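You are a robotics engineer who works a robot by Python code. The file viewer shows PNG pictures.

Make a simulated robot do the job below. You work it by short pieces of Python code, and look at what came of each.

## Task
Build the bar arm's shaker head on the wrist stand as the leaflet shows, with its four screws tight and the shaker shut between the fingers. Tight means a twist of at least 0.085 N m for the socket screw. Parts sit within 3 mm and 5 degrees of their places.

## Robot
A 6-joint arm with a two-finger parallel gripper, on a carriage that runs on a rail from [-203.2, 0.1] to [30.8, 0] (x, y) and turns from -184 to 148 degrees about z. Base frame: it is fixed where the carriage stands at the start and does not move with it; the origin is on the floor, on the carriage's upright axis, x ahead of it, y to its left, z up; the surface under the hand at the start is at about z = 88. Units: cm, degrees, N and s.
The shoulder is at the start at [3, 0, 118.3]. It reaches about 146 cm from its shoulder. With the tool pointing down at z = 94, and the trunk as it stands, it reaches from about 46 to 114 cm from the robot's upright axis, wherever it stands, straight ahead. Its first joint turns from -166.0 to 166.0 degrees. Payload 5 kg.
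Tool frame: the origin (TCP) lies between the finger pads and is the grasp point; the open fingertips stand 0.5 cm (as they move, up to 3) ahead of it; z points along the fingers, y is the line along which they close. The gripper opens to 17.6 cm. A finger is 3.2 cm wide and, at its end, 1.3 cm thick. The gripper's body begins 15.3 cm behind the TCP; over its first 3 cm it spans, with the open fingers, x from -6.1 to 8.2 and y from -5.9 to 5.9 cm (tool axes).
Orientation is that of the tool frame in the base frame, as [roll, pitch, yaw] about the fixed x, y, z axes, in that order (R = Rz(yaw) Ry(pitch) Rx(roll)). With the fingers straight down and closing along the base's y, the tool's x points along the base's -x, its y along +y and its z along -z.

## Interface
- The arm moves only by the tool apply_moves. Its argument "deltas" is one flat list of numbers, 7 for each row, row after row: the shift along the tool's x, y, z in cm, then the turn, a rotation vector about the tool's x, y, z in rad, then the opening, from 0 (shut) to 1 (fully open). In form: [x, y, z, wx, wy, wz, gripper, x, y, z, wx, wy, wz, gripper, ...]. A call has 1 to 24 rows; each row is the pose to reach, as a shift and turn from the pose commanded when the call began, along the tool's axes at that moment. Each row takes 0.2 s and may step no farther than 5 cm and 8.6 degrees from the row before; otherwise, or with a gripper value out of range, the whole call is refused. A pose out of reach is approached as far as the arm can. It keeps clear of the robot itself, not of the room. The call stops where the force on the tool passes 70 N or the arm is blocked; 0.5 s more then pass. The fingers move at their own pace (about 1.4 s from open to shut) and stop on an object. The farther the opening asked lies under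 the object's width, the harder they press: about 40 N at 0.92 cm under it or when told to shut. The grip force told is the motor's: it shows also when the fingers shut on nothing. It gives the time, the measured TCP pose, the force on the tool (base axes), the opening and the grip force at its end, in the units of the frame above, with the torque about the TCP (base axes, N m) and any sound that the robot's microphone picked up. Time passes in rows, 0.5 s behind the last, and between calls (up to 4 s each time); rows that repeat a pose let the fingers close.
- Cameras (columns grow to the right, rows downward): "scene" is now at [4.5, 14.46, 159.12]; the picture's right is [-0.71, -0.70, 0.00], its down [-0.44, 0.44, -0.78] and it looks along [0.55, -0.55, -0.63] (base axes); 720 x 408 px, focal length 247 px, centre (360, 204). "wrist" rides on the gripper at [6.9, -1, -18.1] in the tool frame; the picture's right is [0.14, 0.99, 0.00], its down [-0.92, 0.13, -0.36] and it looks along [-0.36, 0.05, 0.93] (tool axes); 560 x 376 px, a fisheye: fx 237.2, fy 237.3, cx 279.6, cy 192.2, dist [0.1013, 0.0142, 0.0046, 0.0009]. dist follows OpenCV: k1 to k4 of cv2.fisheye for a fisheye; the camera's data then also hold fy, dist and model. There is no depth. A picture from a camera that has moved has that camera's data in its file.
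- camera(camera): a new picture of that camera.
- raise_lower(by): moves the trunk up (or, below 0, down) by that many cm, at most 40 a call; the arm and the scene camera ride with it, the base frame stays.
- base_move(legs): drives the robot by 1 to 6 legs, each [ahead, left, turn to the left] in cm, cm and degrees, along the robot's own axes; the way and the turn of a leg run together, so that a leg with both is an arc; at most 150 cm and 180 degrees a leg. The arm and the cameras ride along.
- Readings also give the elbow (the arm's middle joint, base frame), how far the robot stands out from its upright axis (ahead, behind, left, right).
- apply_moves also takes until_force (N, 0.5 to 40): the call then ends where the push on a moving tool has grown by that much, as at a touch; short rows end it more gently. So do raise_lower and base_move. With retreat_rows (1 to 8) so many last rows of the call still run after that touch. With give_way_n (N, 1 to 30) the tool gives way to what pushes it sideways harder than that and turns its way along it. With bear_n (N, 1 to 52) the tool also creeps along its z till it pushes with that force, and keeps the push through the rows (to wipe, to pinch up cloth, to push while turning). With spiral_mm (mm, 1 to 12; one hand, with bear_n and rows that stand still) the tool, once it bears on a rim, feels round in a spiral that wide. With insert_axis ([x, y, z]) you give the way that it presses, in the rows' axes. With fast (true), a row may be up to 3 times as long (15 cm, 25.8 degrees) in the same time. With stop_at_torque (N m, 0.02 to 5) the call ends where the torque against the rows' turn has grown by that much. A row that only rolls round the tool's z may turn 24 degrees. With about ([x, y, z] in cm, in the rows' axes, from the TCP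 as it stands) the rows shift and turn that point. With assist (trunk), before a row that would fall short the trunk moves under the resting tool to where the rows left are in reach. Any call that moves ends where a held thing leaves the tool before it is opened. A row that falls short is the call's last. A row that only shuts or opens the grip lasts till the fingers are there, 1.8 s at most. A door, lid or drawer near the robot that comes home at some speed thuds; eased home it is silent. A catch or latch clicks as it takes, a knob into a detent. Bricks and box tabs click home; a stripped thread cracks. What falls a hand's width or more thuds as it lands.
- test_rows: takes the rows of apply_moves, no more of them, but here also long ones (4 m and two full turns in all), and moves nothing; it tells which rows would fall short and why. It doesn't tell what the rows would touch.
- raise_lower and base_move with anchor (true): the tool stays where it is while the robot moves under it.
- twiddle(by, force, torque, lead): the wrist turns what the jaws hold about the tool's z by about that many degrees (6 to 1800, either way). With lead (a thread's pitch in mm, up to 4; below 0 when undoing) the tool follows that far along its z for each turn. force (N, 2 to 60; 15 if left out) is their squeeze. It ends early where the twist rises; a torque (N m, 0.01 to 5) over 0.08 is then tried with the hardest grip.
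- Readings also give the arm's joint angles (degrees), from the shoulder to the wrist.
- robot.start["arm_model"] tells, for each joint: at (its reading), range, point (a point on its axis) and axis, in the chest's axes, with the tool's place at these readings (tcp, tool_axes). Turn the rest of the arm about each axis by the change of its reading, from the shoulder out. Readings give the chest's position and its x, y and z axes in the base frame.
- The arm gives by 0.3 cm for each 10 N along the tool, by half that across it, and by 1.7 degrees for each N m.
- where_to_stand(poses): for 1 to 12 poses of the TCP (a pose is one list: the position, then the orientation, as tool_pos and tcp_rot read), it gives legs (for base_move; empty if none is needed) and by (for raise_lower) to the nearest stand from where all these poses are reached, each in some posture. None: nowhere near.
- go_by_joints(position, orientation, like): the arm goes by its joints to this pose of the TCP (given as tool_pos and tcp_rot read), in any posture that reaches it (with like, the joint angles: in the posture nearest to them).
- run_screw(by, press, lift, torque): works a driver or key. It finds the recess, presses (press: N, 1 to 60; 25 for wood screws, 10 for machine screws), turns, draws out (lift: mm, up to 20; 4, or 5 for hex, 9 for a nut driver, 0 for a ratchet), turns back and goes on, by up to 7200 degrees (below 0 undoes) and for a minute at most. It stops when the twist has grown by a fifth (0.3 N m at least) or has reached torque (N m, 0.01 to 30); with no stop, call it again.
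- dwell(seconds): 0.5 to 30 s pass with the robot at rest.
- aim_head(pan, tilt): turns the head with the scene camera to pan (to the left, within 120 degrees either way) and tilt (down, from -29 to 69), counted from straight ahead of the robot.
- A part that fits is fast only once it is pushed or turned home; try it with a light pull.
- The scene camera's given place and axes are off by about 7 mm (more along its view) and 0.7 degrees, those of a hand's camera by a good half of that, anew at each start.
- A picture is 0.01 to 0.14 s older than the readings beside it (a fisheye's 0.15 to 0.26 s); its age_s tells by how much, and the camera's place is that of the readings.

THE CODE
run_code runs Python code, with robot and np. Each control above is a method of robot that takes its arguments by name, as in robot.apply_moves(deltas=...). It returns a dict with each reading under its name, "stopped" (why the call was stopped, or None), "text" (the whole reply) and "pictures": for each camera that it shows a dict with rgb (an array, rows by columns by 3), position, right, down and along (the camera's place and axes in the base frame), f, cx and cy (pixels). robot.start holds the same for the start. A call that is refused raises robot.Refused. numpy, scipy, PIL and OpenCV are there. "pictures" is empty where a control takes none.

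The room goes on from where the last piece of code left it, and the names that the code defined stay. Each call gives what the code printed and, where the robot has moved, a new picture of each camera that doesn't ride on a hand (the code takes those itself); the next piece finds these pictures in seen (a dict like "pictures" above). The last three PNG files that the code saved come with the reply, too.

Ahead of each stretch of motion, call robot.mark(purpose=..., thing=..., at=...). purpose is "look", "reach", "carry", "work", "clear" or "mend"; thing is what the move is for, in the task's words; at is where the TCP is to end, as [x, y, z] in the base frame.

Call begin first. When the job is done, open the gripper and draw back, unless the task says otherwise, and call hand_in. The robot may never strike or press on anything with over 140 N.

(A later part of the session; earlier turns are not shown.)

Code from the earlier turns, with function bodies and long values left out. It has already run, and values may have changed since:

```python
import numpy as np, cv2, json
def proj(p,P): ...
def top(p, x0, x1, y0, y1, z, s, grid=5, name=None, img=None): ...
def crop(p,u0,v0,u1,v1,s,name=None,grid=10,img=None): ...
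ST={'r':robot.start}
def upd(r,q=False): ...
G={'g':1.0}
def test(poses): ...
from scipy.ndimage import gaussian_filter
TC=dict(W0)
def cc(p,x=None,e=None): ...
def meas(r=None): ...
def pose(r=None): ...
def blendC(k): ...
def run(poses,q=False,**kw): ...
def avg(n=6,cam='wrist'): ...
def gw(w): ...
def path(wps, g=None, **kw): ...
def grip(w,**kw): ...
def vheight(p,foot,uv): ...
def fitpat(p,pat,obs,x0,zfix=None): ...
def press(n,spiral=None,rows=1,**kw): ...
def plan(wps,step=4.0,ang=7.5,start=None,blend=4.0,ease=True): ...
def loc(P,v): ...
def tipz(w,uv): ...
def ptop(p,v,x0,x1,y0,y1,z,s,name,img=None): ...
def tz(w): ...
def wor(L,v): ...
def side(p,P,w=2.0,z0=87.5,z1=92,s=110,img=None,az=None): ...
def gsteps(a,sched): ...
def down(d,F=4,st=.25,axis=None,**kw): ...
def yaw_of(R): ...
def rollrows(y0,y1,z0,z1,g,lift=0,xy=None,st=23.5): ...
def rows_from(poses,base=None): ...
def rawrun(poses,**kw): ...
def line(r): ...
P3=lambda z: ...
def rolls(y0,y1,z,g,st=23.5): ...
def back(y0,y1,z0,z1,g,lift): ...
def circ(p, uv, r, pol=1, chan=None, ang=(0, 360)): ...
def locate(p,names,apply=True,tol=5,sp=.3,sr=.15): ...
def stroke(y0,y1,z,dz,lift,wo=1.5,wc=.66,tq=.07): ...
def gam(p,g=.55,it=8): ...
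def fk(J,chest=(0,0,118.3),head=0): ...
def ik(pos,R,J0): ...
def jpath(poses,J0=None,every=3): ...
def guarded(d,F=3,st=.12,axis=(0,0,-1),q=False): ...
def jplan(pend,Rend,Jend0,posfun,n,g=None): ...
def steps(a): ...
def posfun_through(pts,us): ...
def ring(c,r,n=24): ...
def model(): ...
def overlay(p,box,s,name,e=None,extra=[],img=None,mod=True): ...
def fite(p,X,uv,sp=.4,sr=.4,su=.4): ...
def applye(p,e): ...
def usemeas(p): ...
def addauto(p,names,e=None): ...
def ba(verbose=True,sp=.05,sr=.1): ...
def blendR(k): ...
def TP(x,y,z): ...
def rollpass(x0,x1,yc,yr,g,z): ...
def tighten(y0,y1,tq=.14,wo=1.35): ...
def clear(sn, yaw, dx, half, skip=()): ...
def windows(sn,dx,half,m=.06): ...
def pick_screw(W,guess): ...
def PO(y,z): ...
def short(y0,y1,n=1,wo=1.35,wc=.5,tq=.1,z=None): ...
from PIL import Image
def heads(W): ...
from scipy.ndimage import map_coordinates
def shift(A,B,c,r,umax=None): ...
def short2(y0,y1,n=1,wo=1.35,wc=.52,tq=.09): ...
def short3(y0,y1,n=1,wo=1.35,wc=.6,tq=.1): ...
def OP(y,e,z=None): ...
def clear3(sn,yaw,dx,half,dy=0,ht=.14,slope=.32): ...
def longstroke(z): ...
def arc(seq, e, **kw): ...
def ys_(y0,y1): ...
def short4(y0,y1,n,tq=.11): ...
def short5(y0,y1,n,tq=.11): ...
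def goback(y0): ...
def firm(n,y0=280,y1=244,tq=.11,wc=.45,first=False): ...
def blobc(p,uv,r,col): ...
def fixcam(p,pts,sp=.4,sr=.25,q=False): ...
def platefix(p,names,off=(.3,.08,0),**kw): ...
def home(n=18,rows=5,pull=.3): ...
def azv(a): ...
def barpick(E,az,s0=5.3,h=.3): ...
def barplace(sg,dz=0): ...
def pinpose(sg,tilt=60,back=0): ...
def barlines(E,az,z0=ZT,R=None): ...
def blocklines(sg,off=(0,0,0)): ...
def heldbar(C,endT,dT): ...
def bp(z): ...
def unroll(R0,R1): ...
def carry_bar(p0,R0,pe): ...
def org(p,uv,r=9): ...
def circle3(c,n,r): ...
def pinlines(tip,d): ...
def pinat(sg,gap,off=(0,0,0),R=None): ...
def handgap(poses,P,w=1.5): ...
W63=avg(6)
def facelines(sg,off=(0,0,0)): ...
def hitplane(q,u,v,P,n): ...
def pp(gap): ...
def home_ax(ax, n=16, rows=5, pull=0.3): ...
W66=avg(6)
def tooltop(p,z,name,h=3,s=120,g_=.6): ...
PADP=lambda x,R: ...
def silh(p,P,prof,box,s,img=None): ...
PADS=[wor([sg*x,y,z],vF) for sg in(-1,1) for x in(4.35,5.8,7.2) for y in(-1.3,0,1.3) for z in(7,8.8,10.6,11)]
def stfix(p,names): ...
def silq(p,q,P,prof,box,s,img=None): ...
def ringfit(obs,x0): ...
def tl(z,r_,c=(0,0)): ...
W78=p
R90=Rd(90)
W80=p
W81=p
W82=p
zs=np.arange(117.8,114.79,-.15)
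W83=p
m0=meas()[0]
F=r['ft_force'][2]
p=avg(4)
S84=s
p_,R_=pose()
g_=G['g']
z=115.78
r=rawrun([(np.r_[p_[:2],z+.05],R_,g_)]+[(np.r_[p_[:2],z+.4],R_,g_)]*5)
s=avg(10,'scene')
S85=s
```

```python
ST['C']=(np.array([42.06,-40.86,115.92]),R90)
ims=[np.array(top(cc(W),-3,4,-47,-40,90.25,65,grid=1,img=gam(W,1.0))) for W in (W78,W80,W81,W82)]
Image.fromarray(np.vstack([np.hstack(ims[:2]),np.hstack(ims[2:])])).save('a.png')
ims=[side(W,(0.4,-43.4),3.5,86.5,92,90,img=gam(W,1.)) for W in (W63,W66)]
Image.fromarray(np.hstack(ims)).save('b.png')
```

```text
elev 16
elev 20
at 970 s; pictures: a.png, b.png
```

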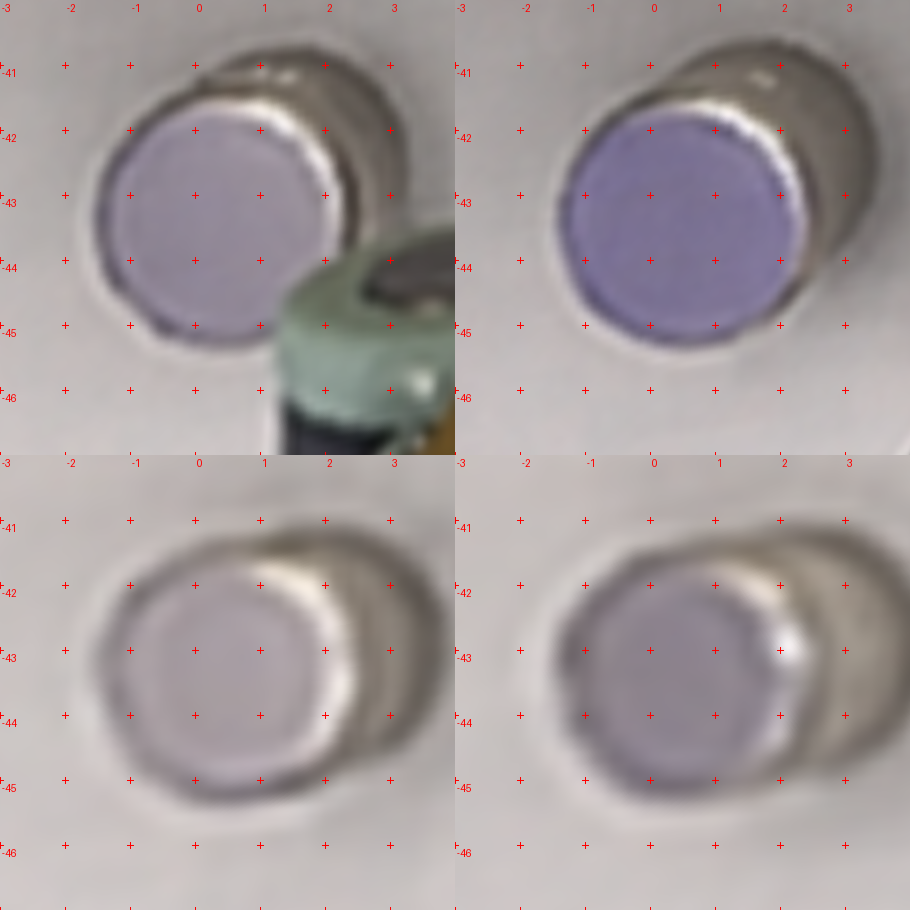

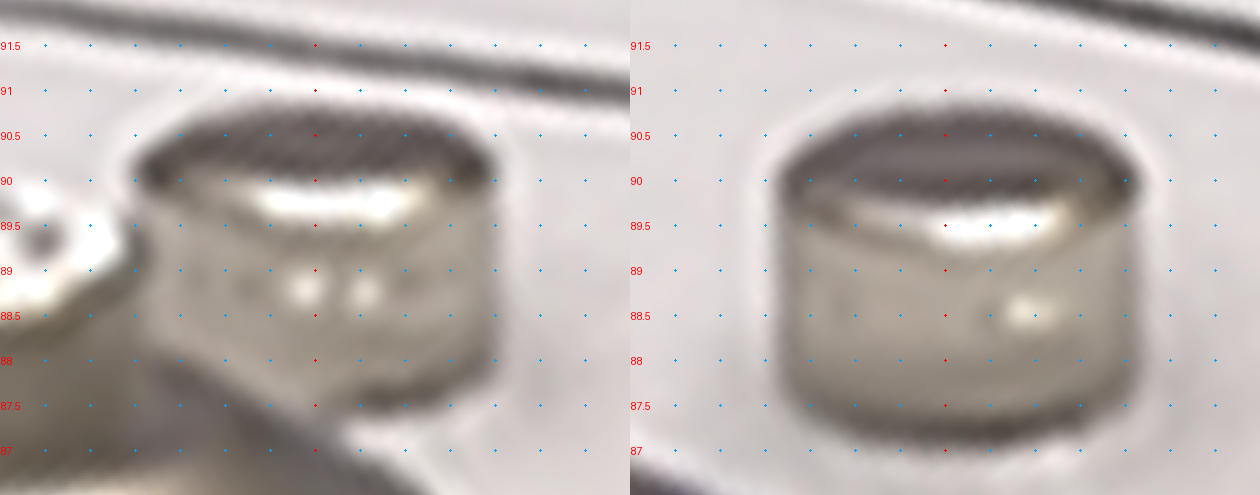

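```python
p_,R_=pose()
wps=[(np.array([42.06,-40.86,119.3]),R90),(np.array([31,-41.3,119.0]),R90),(np.array([4,-43.1,102]),R90),(np.array([.45,-43.35,95.2]),R90)]
a=path(wps,g=gw(5.8),step=3.2,blend=2.0)
for x,_,_ in a: print(np.round(x,1),end=' ')
print(len(a))
t=np.linspace(0,2*np.pi,24,endpoint=False)
SH=np.vstack([np.c_[42.1+r_*np.cos(t),-40.8+r_*np.sin(t),np.full(24,z_)] for z_,r_ in [(114.2,1.75),(112.8,2.4),(111.5,4.3),(110,4.9),(105,4.4)]])
print(handgap(a,np.vstack([SH,np.array(PADS)]),5.8))
test(a+[(np.array([.45,-43.35,91.6]),R90,gw(5.8))]);
```

```text
[ 42.1 -40.9 117.5] [ 40.7 -40.9 119.2] [ 37.6 -41.  119.2] [ 34.5 -41.2 119.1] [ 31.4 -41.3 118.8] [ 28.6 -41.5 117.5] [ 26.  -41.6 115.8] [ 23.3 -41.8 114.2] [ 20.7 -42.  112.5] [ 18.  -42.2 110.8] [ 15.4 -42.3 109.2] [ 12.7 -42.5 107.5] [ 10.1 -42.7 105.8] [  7.4 -42.9 104.1] [  4.8 -43.  102.4] [  3.  -43.2 100. ] [  1.5 -43.3  97.2] [  0.7 -43.3  95.7] [  0.5 -43.3  95.3] [  0.4 -43.4  95.2] 20
[ 0.3  2.   2.   2.5  4.8  5.7  7.5  9.7 11.  13.  15.4 17.8 19.9 21.9 23.9 25.5 27.  27.4 27.5 27.5]
every row is in reach
at 970 s; pictures: scene
```

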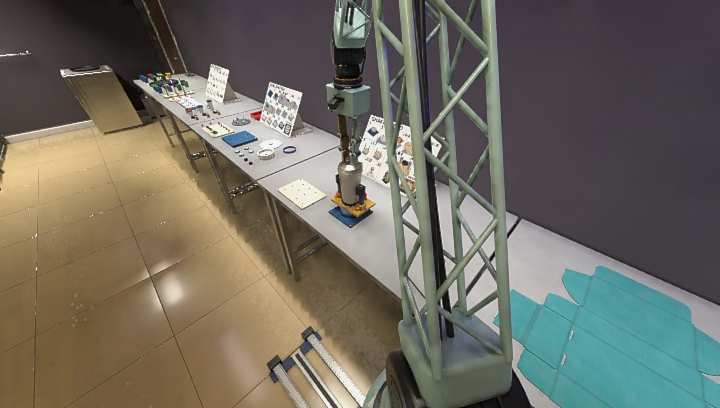

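```python
robot.mark(purpose="clear",thing="strainer",at=[42.06,-40.86,119.0])
p_,R_=pose()
r=rawrun([(p_+[0,0,-.05],R_,gw(5.8))]); line(r)
robot.mark(purpose="reach",thing="cap",at=[.45,-43.35,91.65])
wps=[(np.array([42.06,-40.86,119.8]),R90),(np.array([31,-41.3,119.2]),R90),(np.array([4,-43.1,102]),R90),(np.array([.45,-43.35,95.2]),R90)]
a=path(wps,g=gw(5.8),step=3.0,blend=1.6)
print(handgap(a,np.vstack([SH,np.array(PADS)]),5.8))
r=run(a)
r=upd(robot.dwell(seconds=.5),q=True); line(r)
p=avg(6); W86=p
Image.fromarray(gam(p,.7)).resize((1120,752),Image.LANCZOS).save('a.png')
top(cc(p),-4,5,-48,-39,90.25,90,grid=1,name='b.png',img=gam(p,.8))
s=avg(10,'scene'); S86=s; crop(s,315,140,395,220,11,'c.png')
```

```text
t 971.2 pos [42.11, -40.84, 116.08] yaw 90.2 F [0.0, 0.0, 0.3] M [0.0, 0.0, -0.03] w 5.85 gf 0.1  []
[ 0.1  2.3  2.4  2.3  3.6  5.2  6.1  7.8  9.7 10.9 12.6 14.7 17.  19.  20.8 22.7 24.4 25.7 27.  27.4 27.5 27.5]
t 975.8 pos [0.42, -43.34, 95.17] rot [179.8, -0.1, 90.2] F [-0.1, -0.3, -0.4] M [0.04, -0.06, 0.01] w 5.85 gf 0.1 J [64.7, 27.8, 0.0, 140.8, 1.2, 11.4, 23.9] stop: None
  > joints allow a turn about the tool's z of: [150.0, -200.0]
   M-C [-0.03  0.01 -0.03] [ 0.1 -0.2  0.2]
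t 976.3 pos [0.45, -43.32, 95.19] yaw 90.2 F [0.0, 0.9, -0.2] M [0.01, -0.01, 0.01] w 5.85 gf 0.0  ['mean force: [0.05, 0.41, -0.03]']
at 976 s; pictures: scene, a.png, b.png, c.png
```

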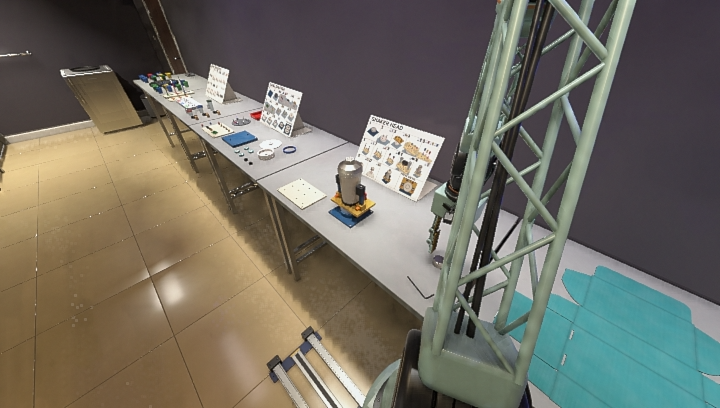

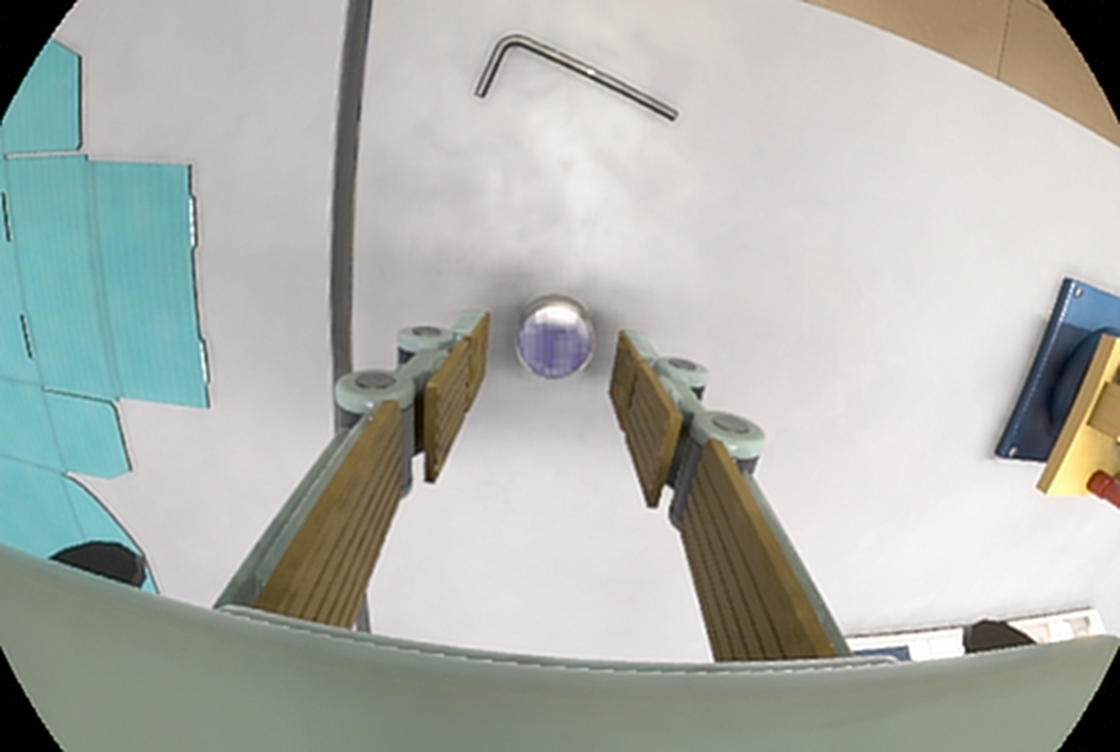

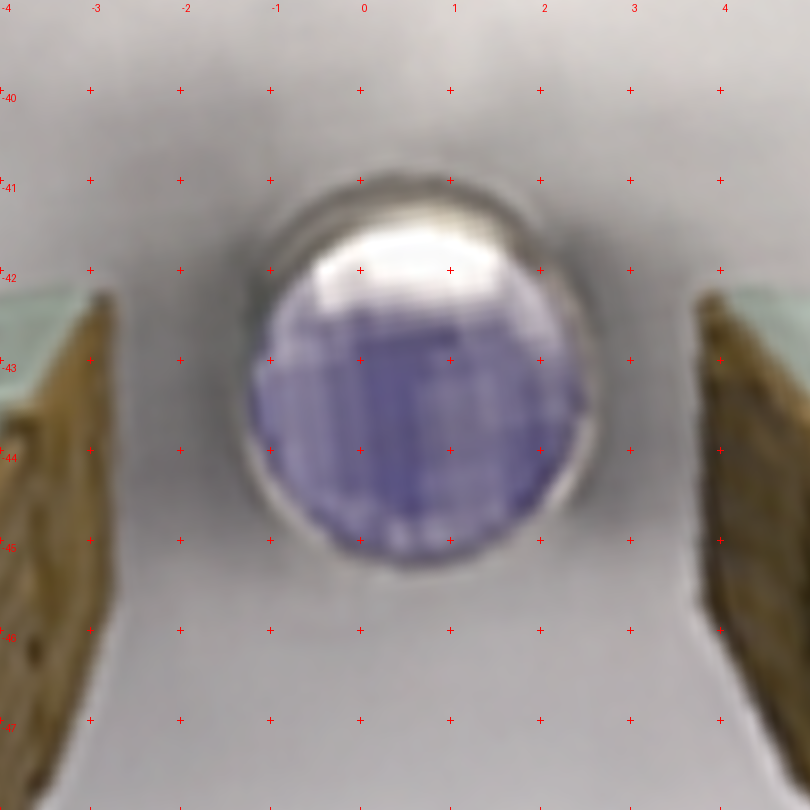

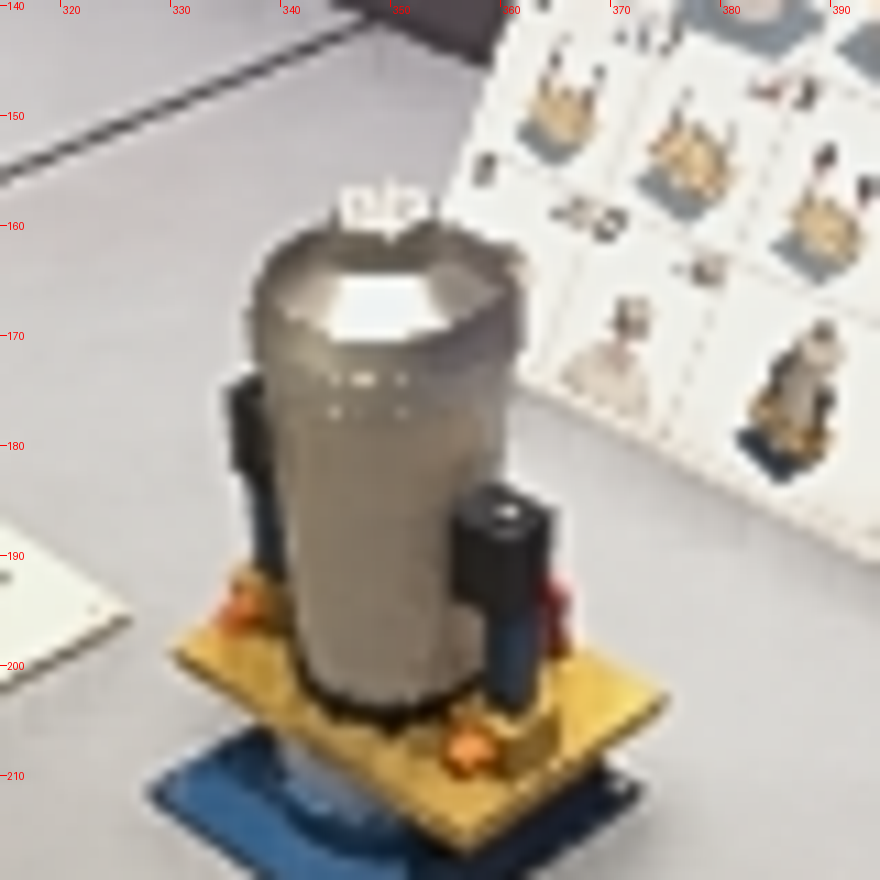

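```python
a=path([(np.array([.6,-43.32,91.65]),R90)],g=gw(5.0),step=1.2)
r=run(a)
p_,R_=pose()
r=rawrun([(p_,R_,gw(2.9))]); line(r)
robot.dwell(seconds=.5)
p=avg(5); W87=p
tooltop(p,1.4,'b.png',h=4,s=100,g_=.7)
```

```text
t 977.8 pos [0.74, -43.27, 91.79] rot [179.8, -0.1, 89.9] F [0.1, -0.3, 0.3] M [0.02, 0.01, 0.02] w 4.97 gf 0.0 J [64.3, 31.7, 0.0, 141.5, 1.1, 6.8, 24.7] stop: None
  > joints allow a turn about the tool's z of: [150.0, -200.0]
   M-C [0.14 0.05 0.14] [ 0.1 -0.2 -0.1]
t 978.5 pos [0.73, -43.25, 91.8] yaw 89.9 F [0.7, 0.0, -0.2] M [0.0, -0.01, 0.02] w 4.02 gf 38.1  ['mean force: [0.11, -0.17, -0.2]']
at 979 s; pictures: scene, b.png
```

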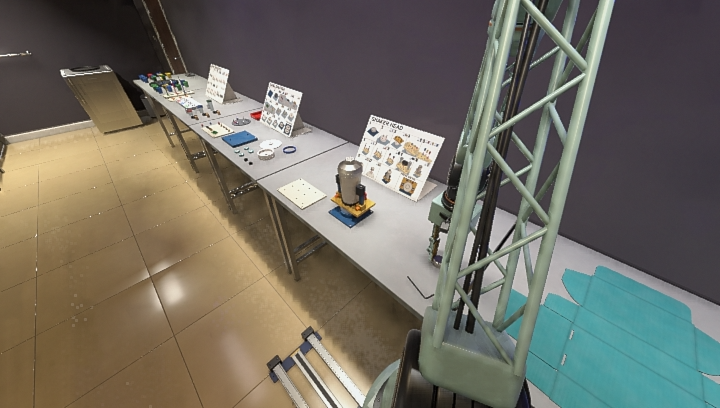

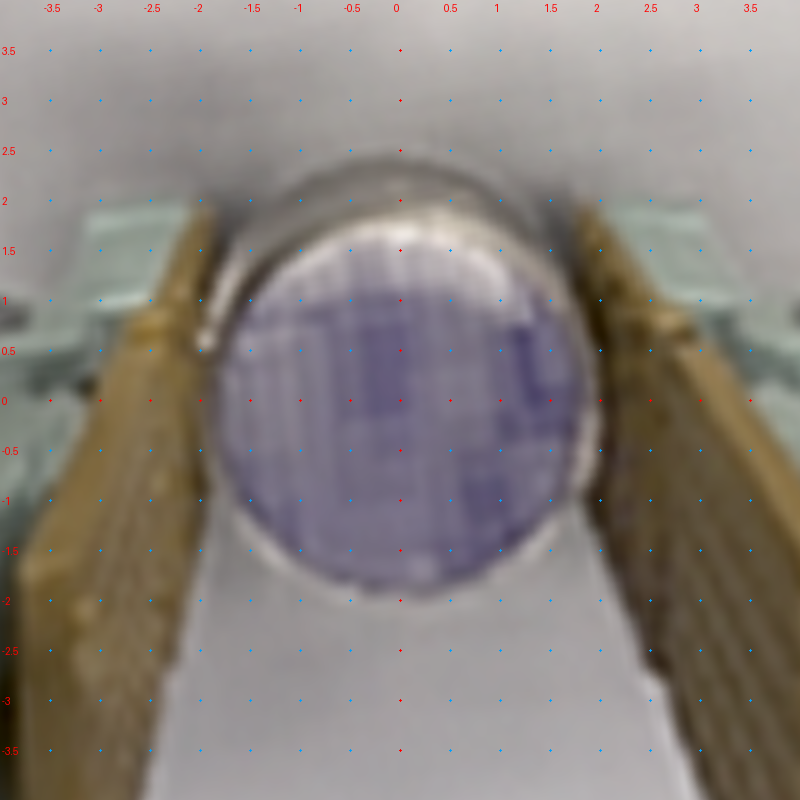

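```python
robot.mark(purpose="carry",thing="cap",at=[42.1,-40.85,116.5])
wps=[(np.array([.8,-43.3,95.5]),R90),(np.array([28,-41.6,119.0]),R90),(np.array([38,-41.0,120.0]),R90),(np.array([42.1,-40.85,119.2]),R90)]
a=path(wps,step=3.0,blend=2.5)
print(handgap(a,np.vstack([SH,np.array(PADS)]),4.0))
r=run(a)
r=upd(robot.dwell(seconds=.5),q=True); line(r)
p=avg(6); W88=p
Image.fromarray(gam(p,.7)).resize((1120,752),Image.LANCZOS).save('a.png')
tooltop(p,1.4,'b.png',h=4,s=100,g_=.7)
qf=stfix(p,['c_mp','c_pp','h1','h2','h3','h4','h5'])
s=avg(10,'scene'); S88=s; crop(s,315,125,395,205,11,'c.png')
```

```text
[27.  26.7 25.  23.  21.4 19.9 18.3 16.7 14.7 12.9 11.5 10.4  8.9  7.4  5.8  3.7  2.7  2.4  2.1  2.   2. ]
t 983.5 pos [42.0, -40.75, 119.35] rot [179.8, 0.0, 89.9] F [0.0, 0.6, -0.7] M [0.01, 0.02, -0.04] w 4.02 gf 37.6 J [33.3, 26.0, 0.0, 97.2, 0.1, 56.7, 56.7] stop: None
  > joints allow a turn about the tool's z of: [110.0, -230.0]
   M-C [-0.1   0.1   0.15] [-0.  -0.2 -0.1]
t 984.0 pos [41.99, -40.74, 119.33] yaw 89.9 F [0.2, 0.6, -0.7] M [-0.02, 0.04, 0.02] w 4.02 gf 36.4  ['mean force: [0.02, 0.26, 0.02]']
c_mp [-0.3  0.3] c_pp [-2.1 -0.3] h1 [-0.5 -0.1] h2 [-0.6 -0.2] h3 [-0.3 -0.1] h4 [-0.5 -0.3] h5 [-0.5 -0.4] fix [ 0.09  0.02  0.05  0.02 -0.02 -0.13] res [-0.2 -0.1  1.5  0.3 -0.1 -0.1  0.1 -0.  -0.2 -0.1 -0.   0.   0.1  0.1]
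at 984 s; pictures: scene, a.png, b.png, c.png
```

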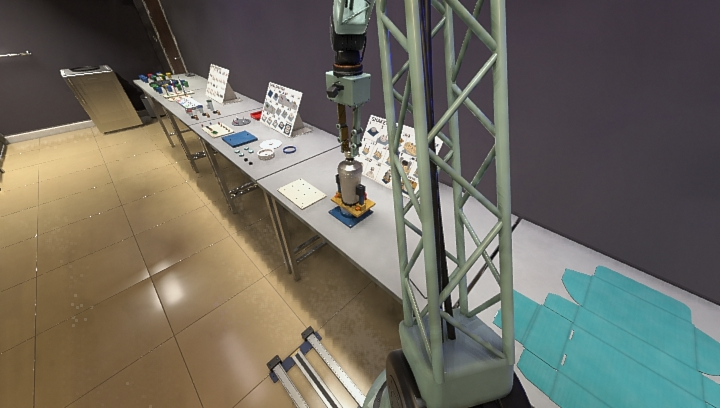

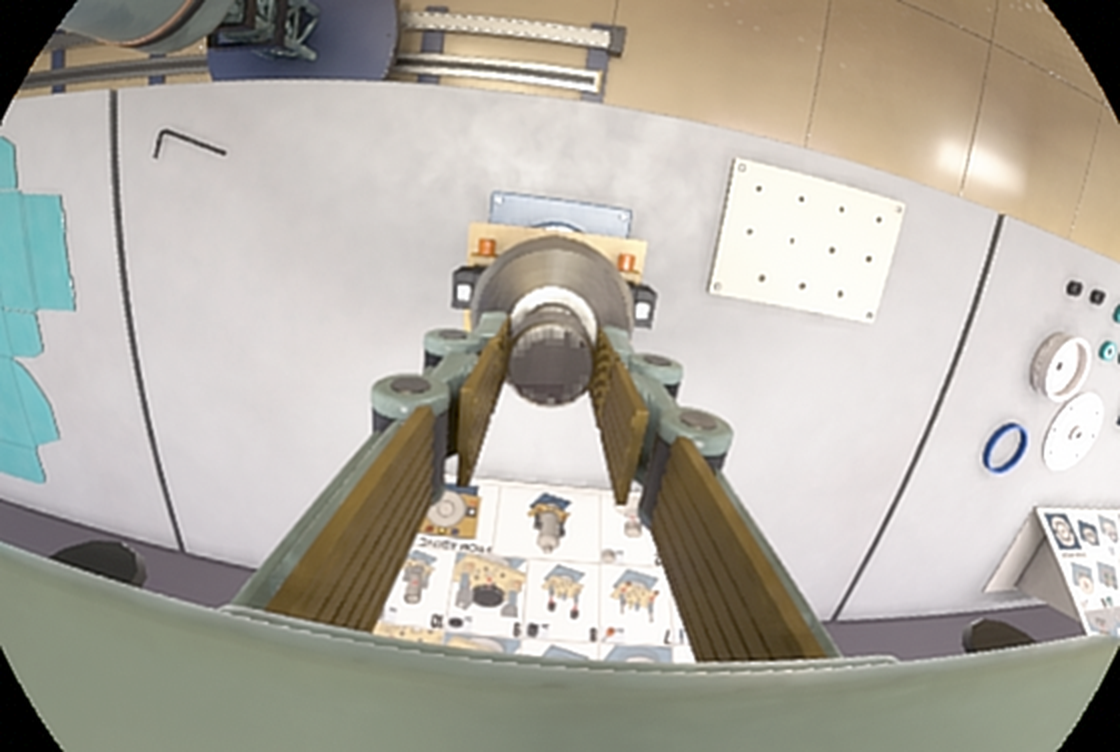

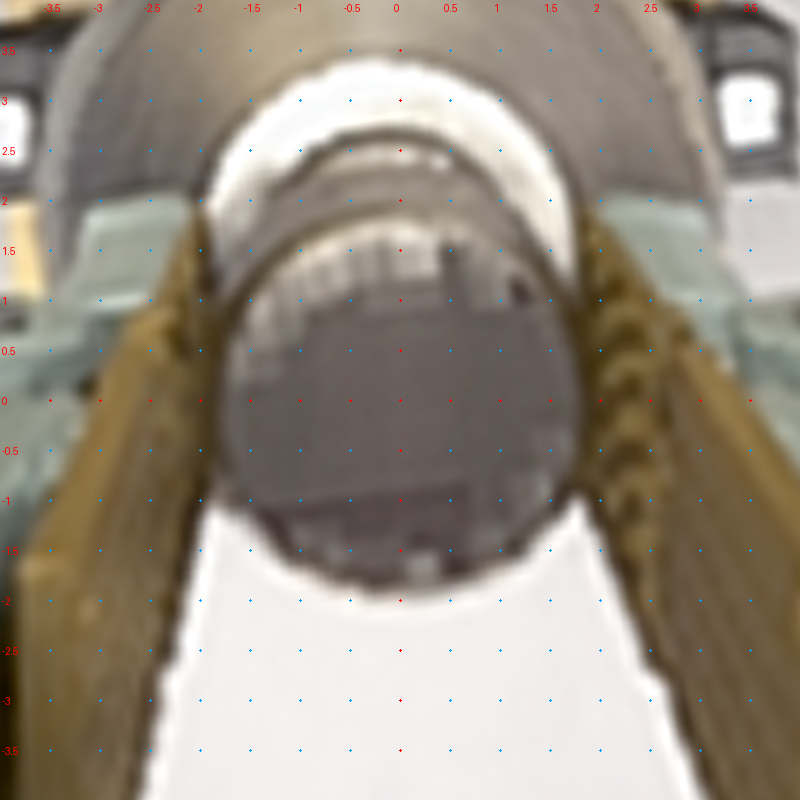

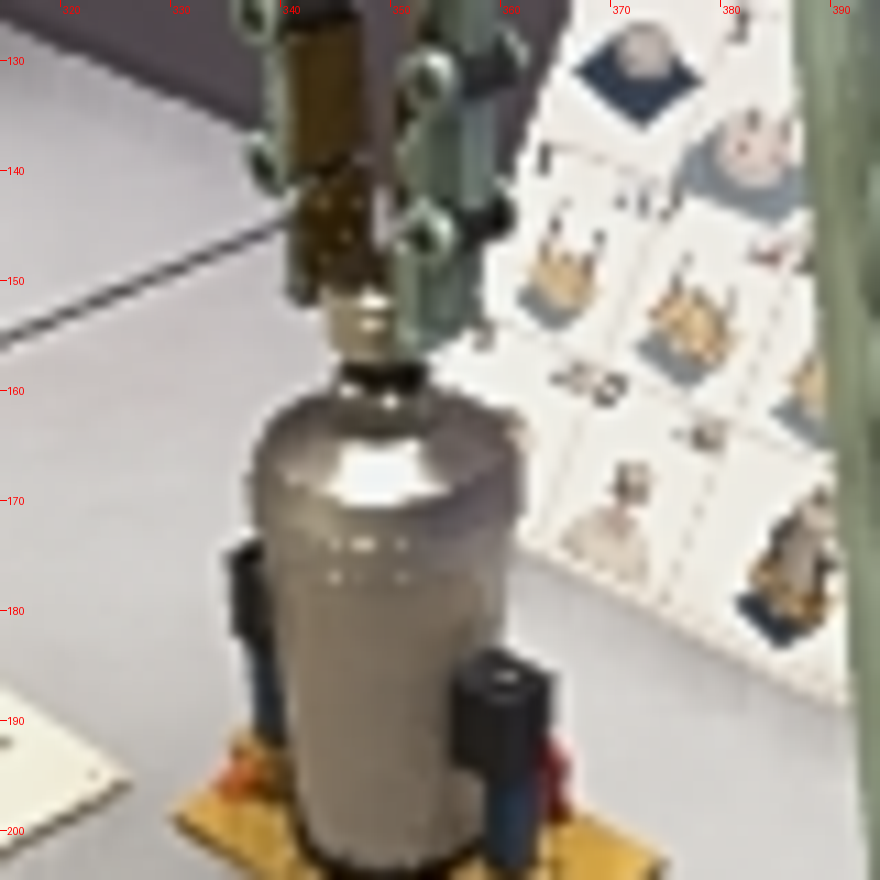

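```python
ims=[np.array(tooltop(W83,3.27,None,h=3,s=85,g_=1.)),np.array(tooltop(W88,6.73,None,h=3,s=85,g_=1.)),np.array(tooltop(W87,3.68,None,h=3,s=85,g_=1.)),np.array(tooltop(W88,3.68,None,h=3,s=85,g_=1.))]
Image.fromarray(np.vstack([np.hstack(ims[:2]),np.hstack(ims[2:])])).save('a.png')
def ring(W,z,r0,r1,a0=-50,a1=50,pol=-1):
    q=cc(TC); th=np.radians(np.linspace(a0,a1,41)); rs=np.arange(r0,r1,.01)
    X=np.stack([np.cos(th)[:,None]*rs,np.sin(th)[:,None]*rs,np.full((len(th),len(rs)),z)],-1)
    uv=proj(q,X.reshape(-1,3)).reshape(len(th),len(rs),2)
    S=map_coordinates(W['f32'].mean(2),[uv[...,1],uv[...,0]],order=3); g=gaussian_filter(np.gradient(S,axis=1),(0,3))*pol
    return th,rs[g.argmax(1)]
th,ra=ring(W83,3.27,2.1,2.8,-38,38); _,rb=ring(W88,6.73,2.1,2.9,-38,38)
print(np.round(ra[::4],2)); print(np.round(rb[::4],2))
print('offset tool x,y',np.linalg.lstsq(np.c_[np.cos(th),np.sin(th)],rb-ra,rcond=None)[0])
ims=[np.array(top(cc(W),34,50,-44,-34,105,60,grid=1,img=gam(W,1.0))) for W in (W83,W88)]
Image.fromarray(np.vstack(ims)).save('b.png')
```

```text
[2.39 2.41 2.41 2.39 2.37 2.39 2.38 2.38 2.37 2.37 2.37]
[2.43 2.45 2.45 2.5  2.5  2.47 2.45 2.44 2.43 2.43 2.44]
offset tool x,y [0.07194939 0.01549146]
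at 984 s; pictures: a.png, b.png
```

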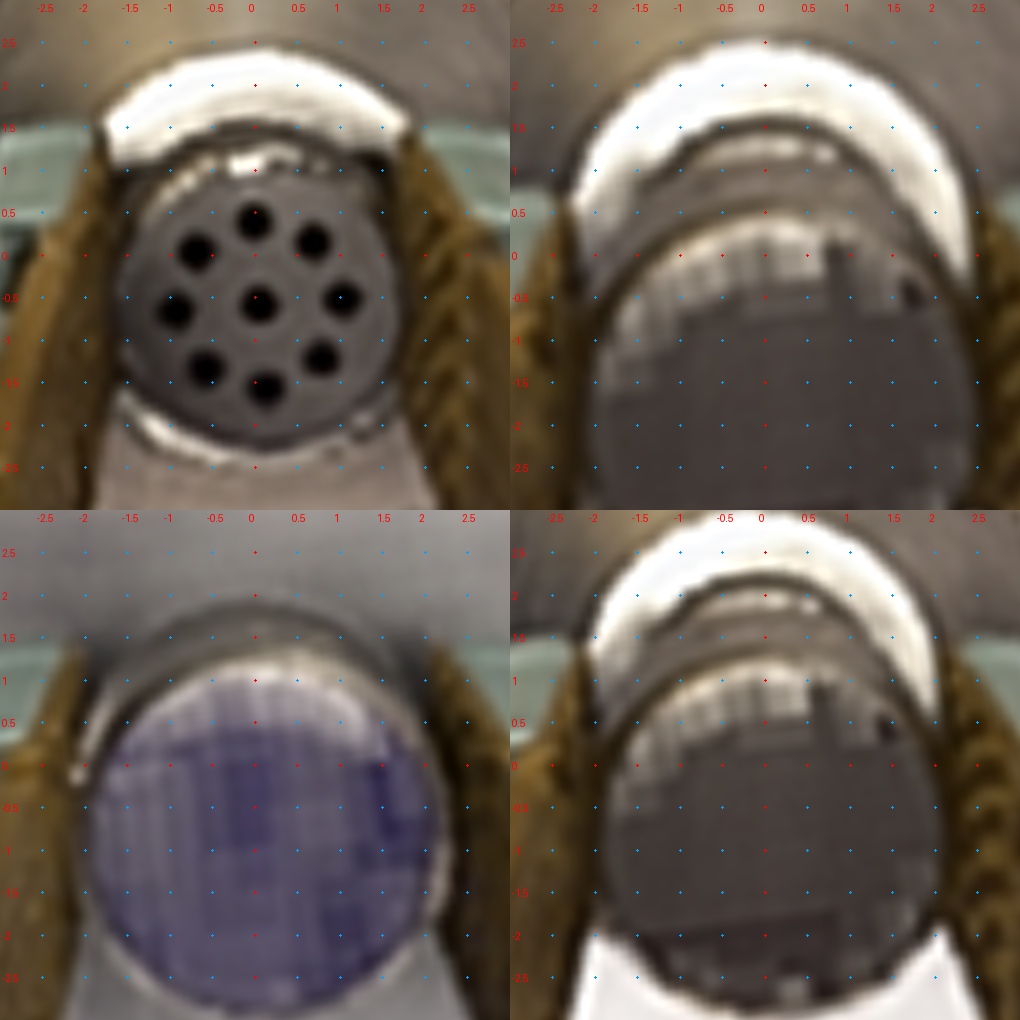

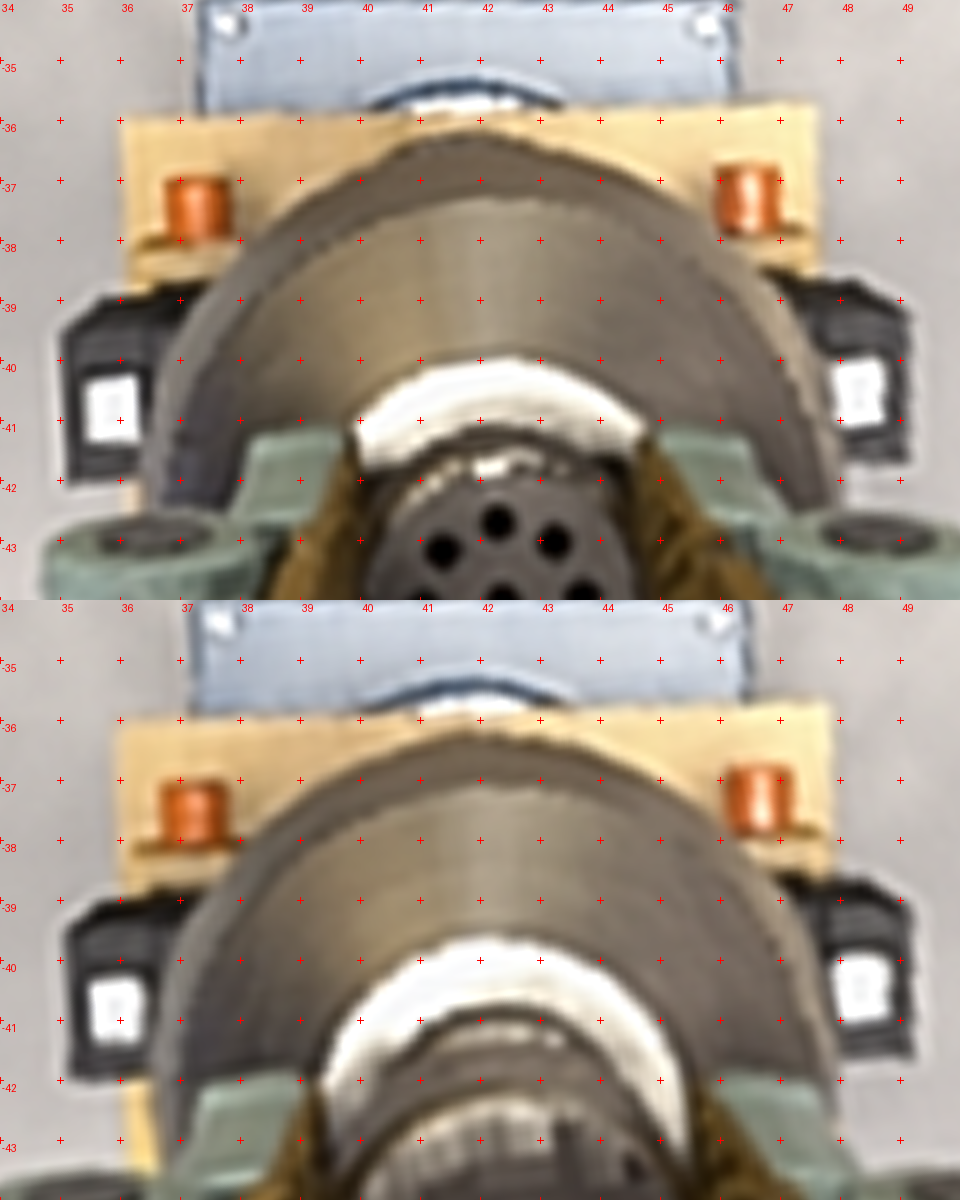

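```python
p_,R_=pose(); m0=meas()[0]
zs=np.arange(118.8,115.7,-.15)
r=rawrun([(np.array([42.1,-40.76,z]),R90,G['g']) for z in zs],until_force=4); line(r)
if r['stopped']: ST['C']=(np.array([42.1,-40.76,p_[2]+meas()[0][2]-m0[2]]),R90)
print(pose()[0])
robot.dwell(seconds=.5)
p=avg(6); W89=p
tooltop(p,1.4,'b.png',h=4,s=100,g_=.7)
s=avg(8,'scene'); S89=s; crop(s,315,130,395,210,11,'c.png')
```

```text
t 988.0 pos [42.07, -40.74, 116.93] yaw 89.9 F [-0.8, 0.3, 0.4] M [0.01, 0.01, 0.01] w 4.02 gf 36.9 stopped in row 17: the force on the tool changed by as much as was asked; the commanded pose now lies on the row's line, as far along as the tool got []
[ 42.1  -40.76 116.8 ]
at 989 s; pictures: scene, b.png, c.png
```

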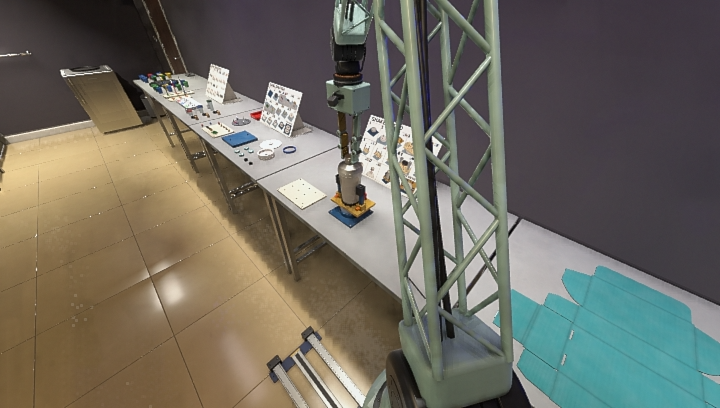

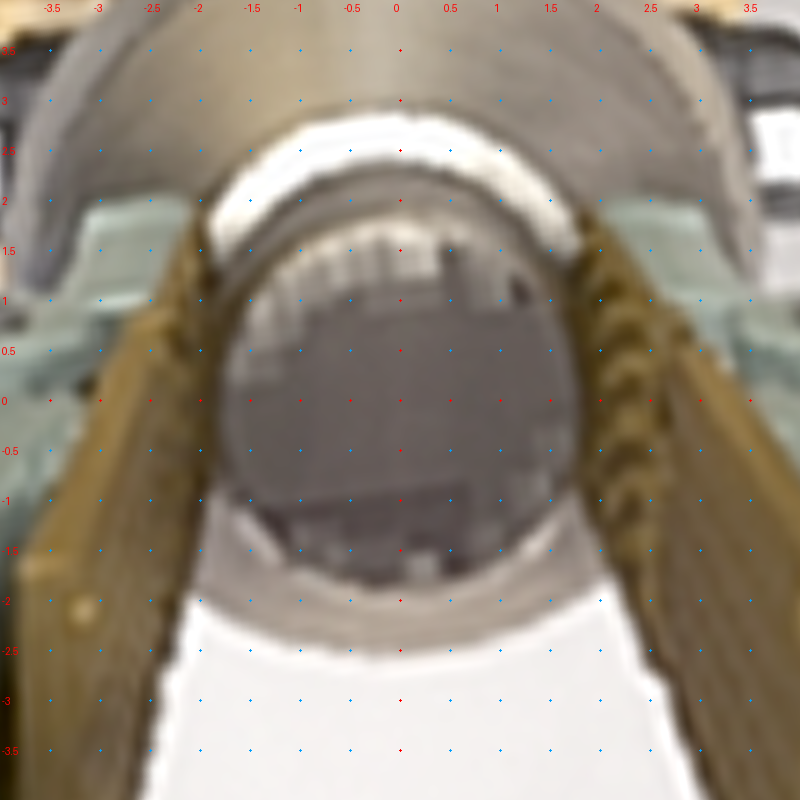

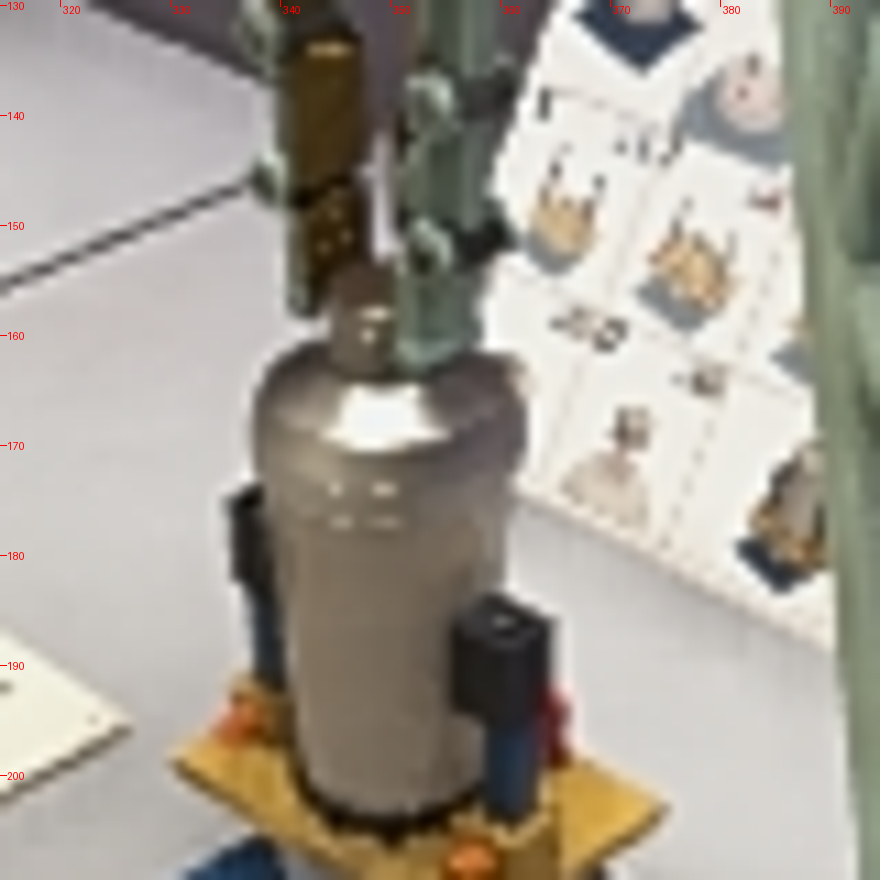

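```python
robot.mark(purpose="work",thing="cap",at=[42.1,-40.76,116.5])
p_,R_=pose(); g_=G['g']; m0=meas()[0]
r=rawrun([(p_,R_,g_)]*6,bear_n=14); line(r); print(r['text'])
z=p_[2]+r['tool_pos'][2]-m0[2]; F=r['ft_force'][2]
ST['C']=(np.r_[p_[:2],z-.03*F-.1],R_); print(z,pose()[0])
p=avg(4); W90=p
tooltop(p,1.4,'b.png',h=4,s=100,g_=.7)
s=avg(8,'scene'); S90=s; crop(s,315,130,395,210,11,'c.png')
```

```text
t 989.9 pos [42.08, -40.74, 116.64] yaw 89.9 F [-0.2, 1.3, 14.8] M [0.04, 0.01, 0.01] w 4.04 gf 37.6  ['mean force: [0.08, 1.22, 11.31]', 'heard: snap']
time: 989.9
tool_pos: [42.08, -40.74, 116.64]
tcp_rot: [179.7, 0.0, 89.9]
ft_force: [-0.2, 1.3, 14.8]
mean force: [0.08, 1.22, 11.31]
moment: [0.04, 0.01, 0.01]
width: 4.04
gripper_force: 37.6
joint angles: [33.2, 27.2, 0.0, 98.9, 0.1, 53.8, 56.8]
elbow: [8.0, -18.52, 174.11]
joints allow a turn about the tool's z of: [110.0, -230.0]
trunk travel left (down, up): [-15.0, 20.0]
robot x, y, heading: [-23.06, 0.27, -0.2]
stands out: [76.9, 203.1, 35.4, 47.4]
chest position: [-23.16, -0.03, 118.32]
chest axes: [[1.0, -0.001, 0.0004], [0.001, 1.0, -0.0003], [-0.0004, 0.0003, 1.0]]
head pan, tilt: [-45.2, 38.7]
heard: snap
116.50999999999999 [ 42.1   -40.76  115.966]
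at 990 s; pictures: scene, b.png, c.png
```

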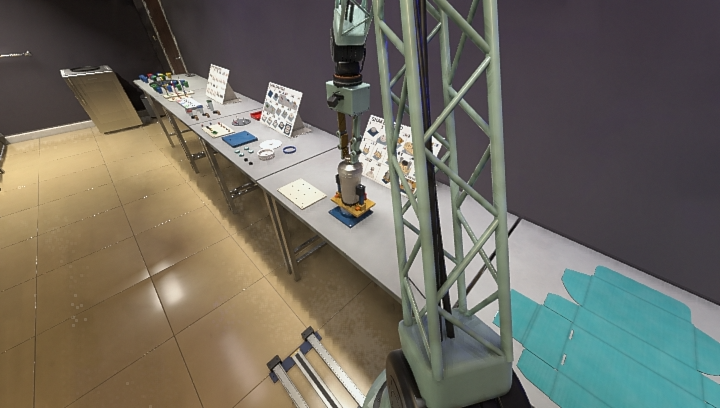

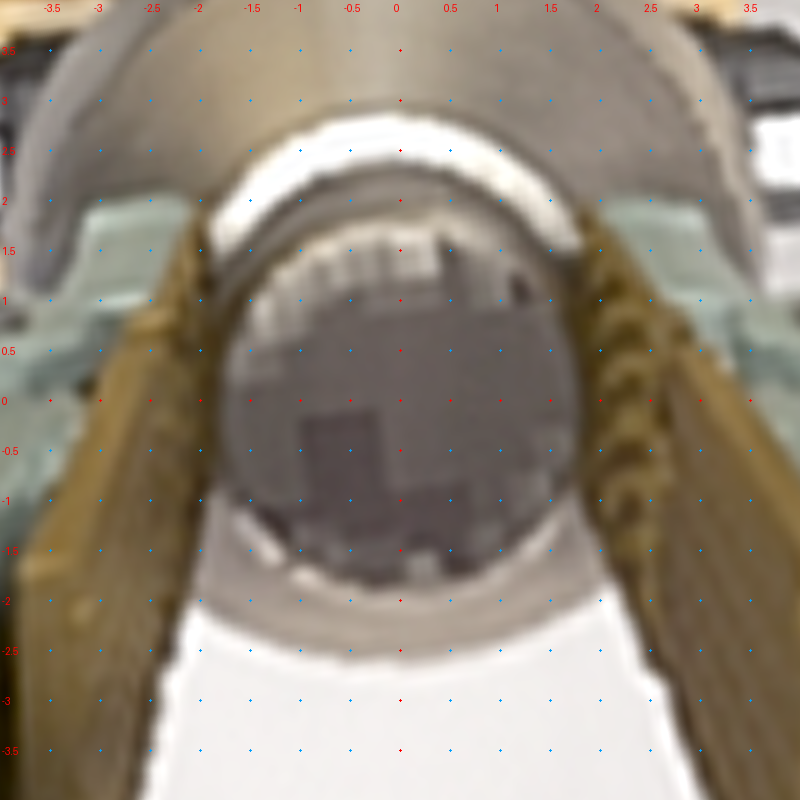

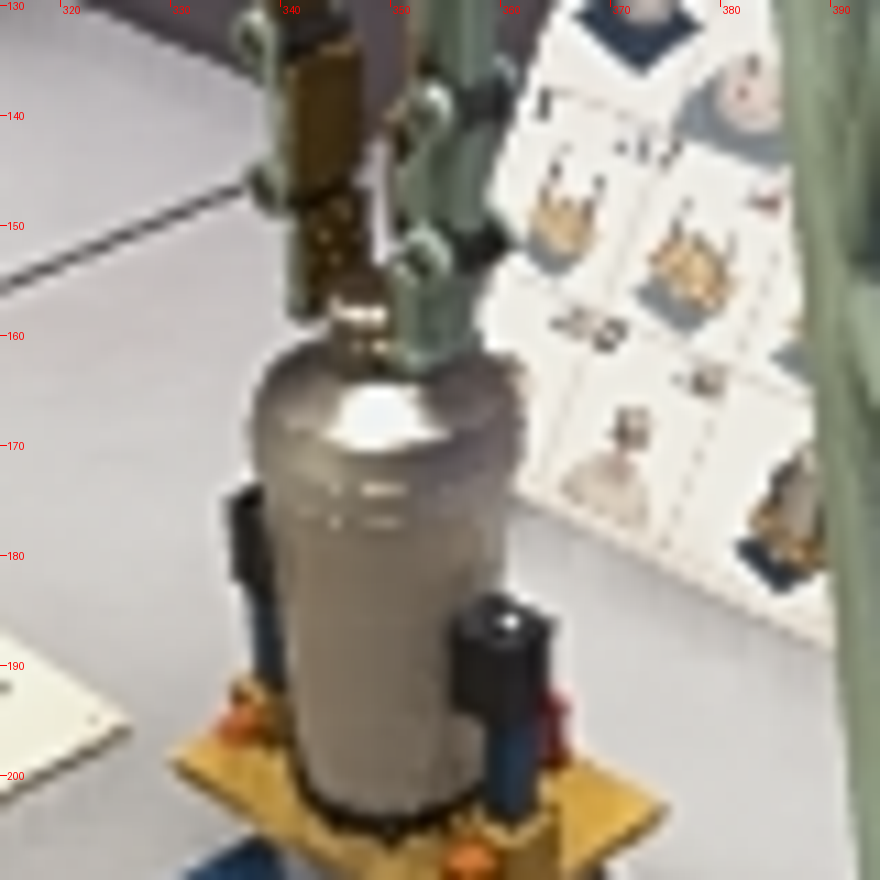

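```python
p_,R_=pose(); g_=G['g']; z=116.51
r=rawrun([(np.r_[p_[:2],z],R_,g_)]+[(np.r_[p_[:2],z+.3],R_,g_)]*4); line(r)
s=avg(10,'scene'); S91=s
p=avg(4); W91=p
for nm,c,rr in [('strainer',(349,167),7),('tin bottom',(349,201),5),('plate',(336,198),6)]:
    print(nm,shift(S90,S91,c,rr))
tooltop(p,1.4,'b.png',h=4,s=100,g_=.7)
```

```text
t 991.0 pos [42.05, -40.78, 116.82] yaw 89.9 F [-0.3, -0.5, -2.1] M [0.02, -0.02, 0.03] w 4.02 gf 37.4  ['mean force: [0.51, 0.37, -2.48]']
strainer [ 0.01 -0.17]
tin bottom [ 0.01 -0.01]
plate [-0. -0.]
at 991 s; pictures: scene, b.png
```

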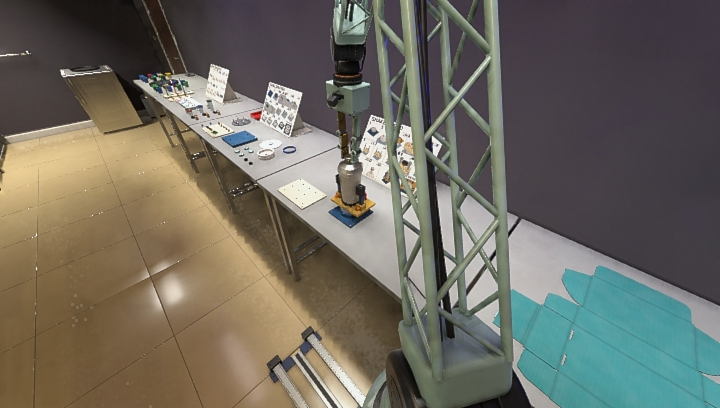

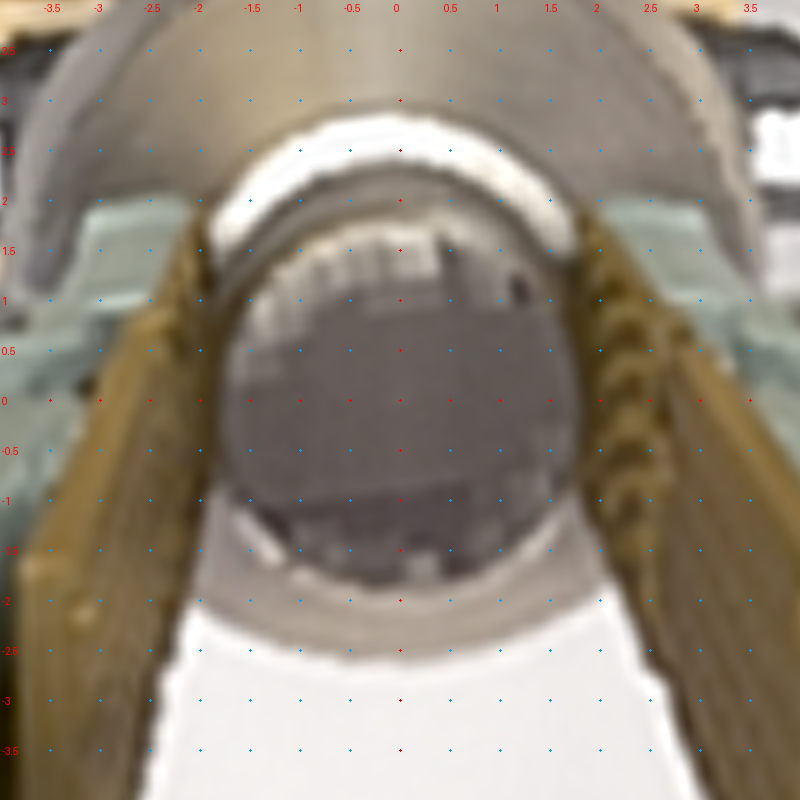

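```python
robot.mark(purpose="clear",thing="cap",at=[41,-24,123])
p_,R_=pose(); g_=G['g']
p1=p_+[0,0,-.25]
r=rawrun([(p1,R_,g_),(p1,R_,gw(7))]); line(r)
a=path([(np.array([42.1,-40.7,121.5]),R90),(np.array([41,-24,123]),R90)],g=gw(13),step=2.6,blend=2)
CAPP=np.c_[42.1+2*np.cos(t),-40.8+2*np.sin(t),np.full(24,115.3)]
print(handgap(a,np.vstack([SH,CAPP]),7.0))
test(a)
if r['width']>6 and not r['stopped']:
    r=run(a)
    r=upd(robot.dwell(seconds=.5),q=True); line(r)
    p=avg(8); W92=p
    Image.fromarray(gam(p,.8)).resize((1120,752),Image.LANCZOS).save('a.png')
    crop(p,215,160,335,330,6,'b.png',img=gam(p,.8))
    s=avg(12,'scene'); S92=s; crop(s,315,143,395,230,11,'c.png')
```

```text
t 991.9 pos [42.15, -40.71, 116.8] yaw 89.9 F [-0.3, -0.8, -1.2] M [-0.02, -0.02, -0.03] w 7.01 gf 0.1  []
[ 0.   1.8  3.2  3.5  4.   5.4  7.4  9.5 11.7 12.9 13.2 13.3]
every row is in reach
t 994.5 pos [40.96, -23.9, 123.23] rot [179.9, 0.2, 89.9] F [0.4, 0.6, -0.3] M [0.02, -0.04, -0.01] w 12.96 gf 0.1 J [21.3, 17.5, 0.0, 106.2, -0.1, 56.1, 68.8] stop: None
  > joints allow a turn about the tool's z of: [100.0, -240.0]
   M-C [-0.04  0.1   0.23] [-0.2 -0.1 -0.1]
t 995.0 pos [40.97, -23.9, 123.23] yaw 89.8 F [1.3, -0.9, -0.3] M [-0.01, 0.0, 0.0] w 12.96 gf 0.0  ['mean force: [-0.11, 0.06, 0.14]']
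at 995 s; pictures: scene, a.png, b.png, c.png
```

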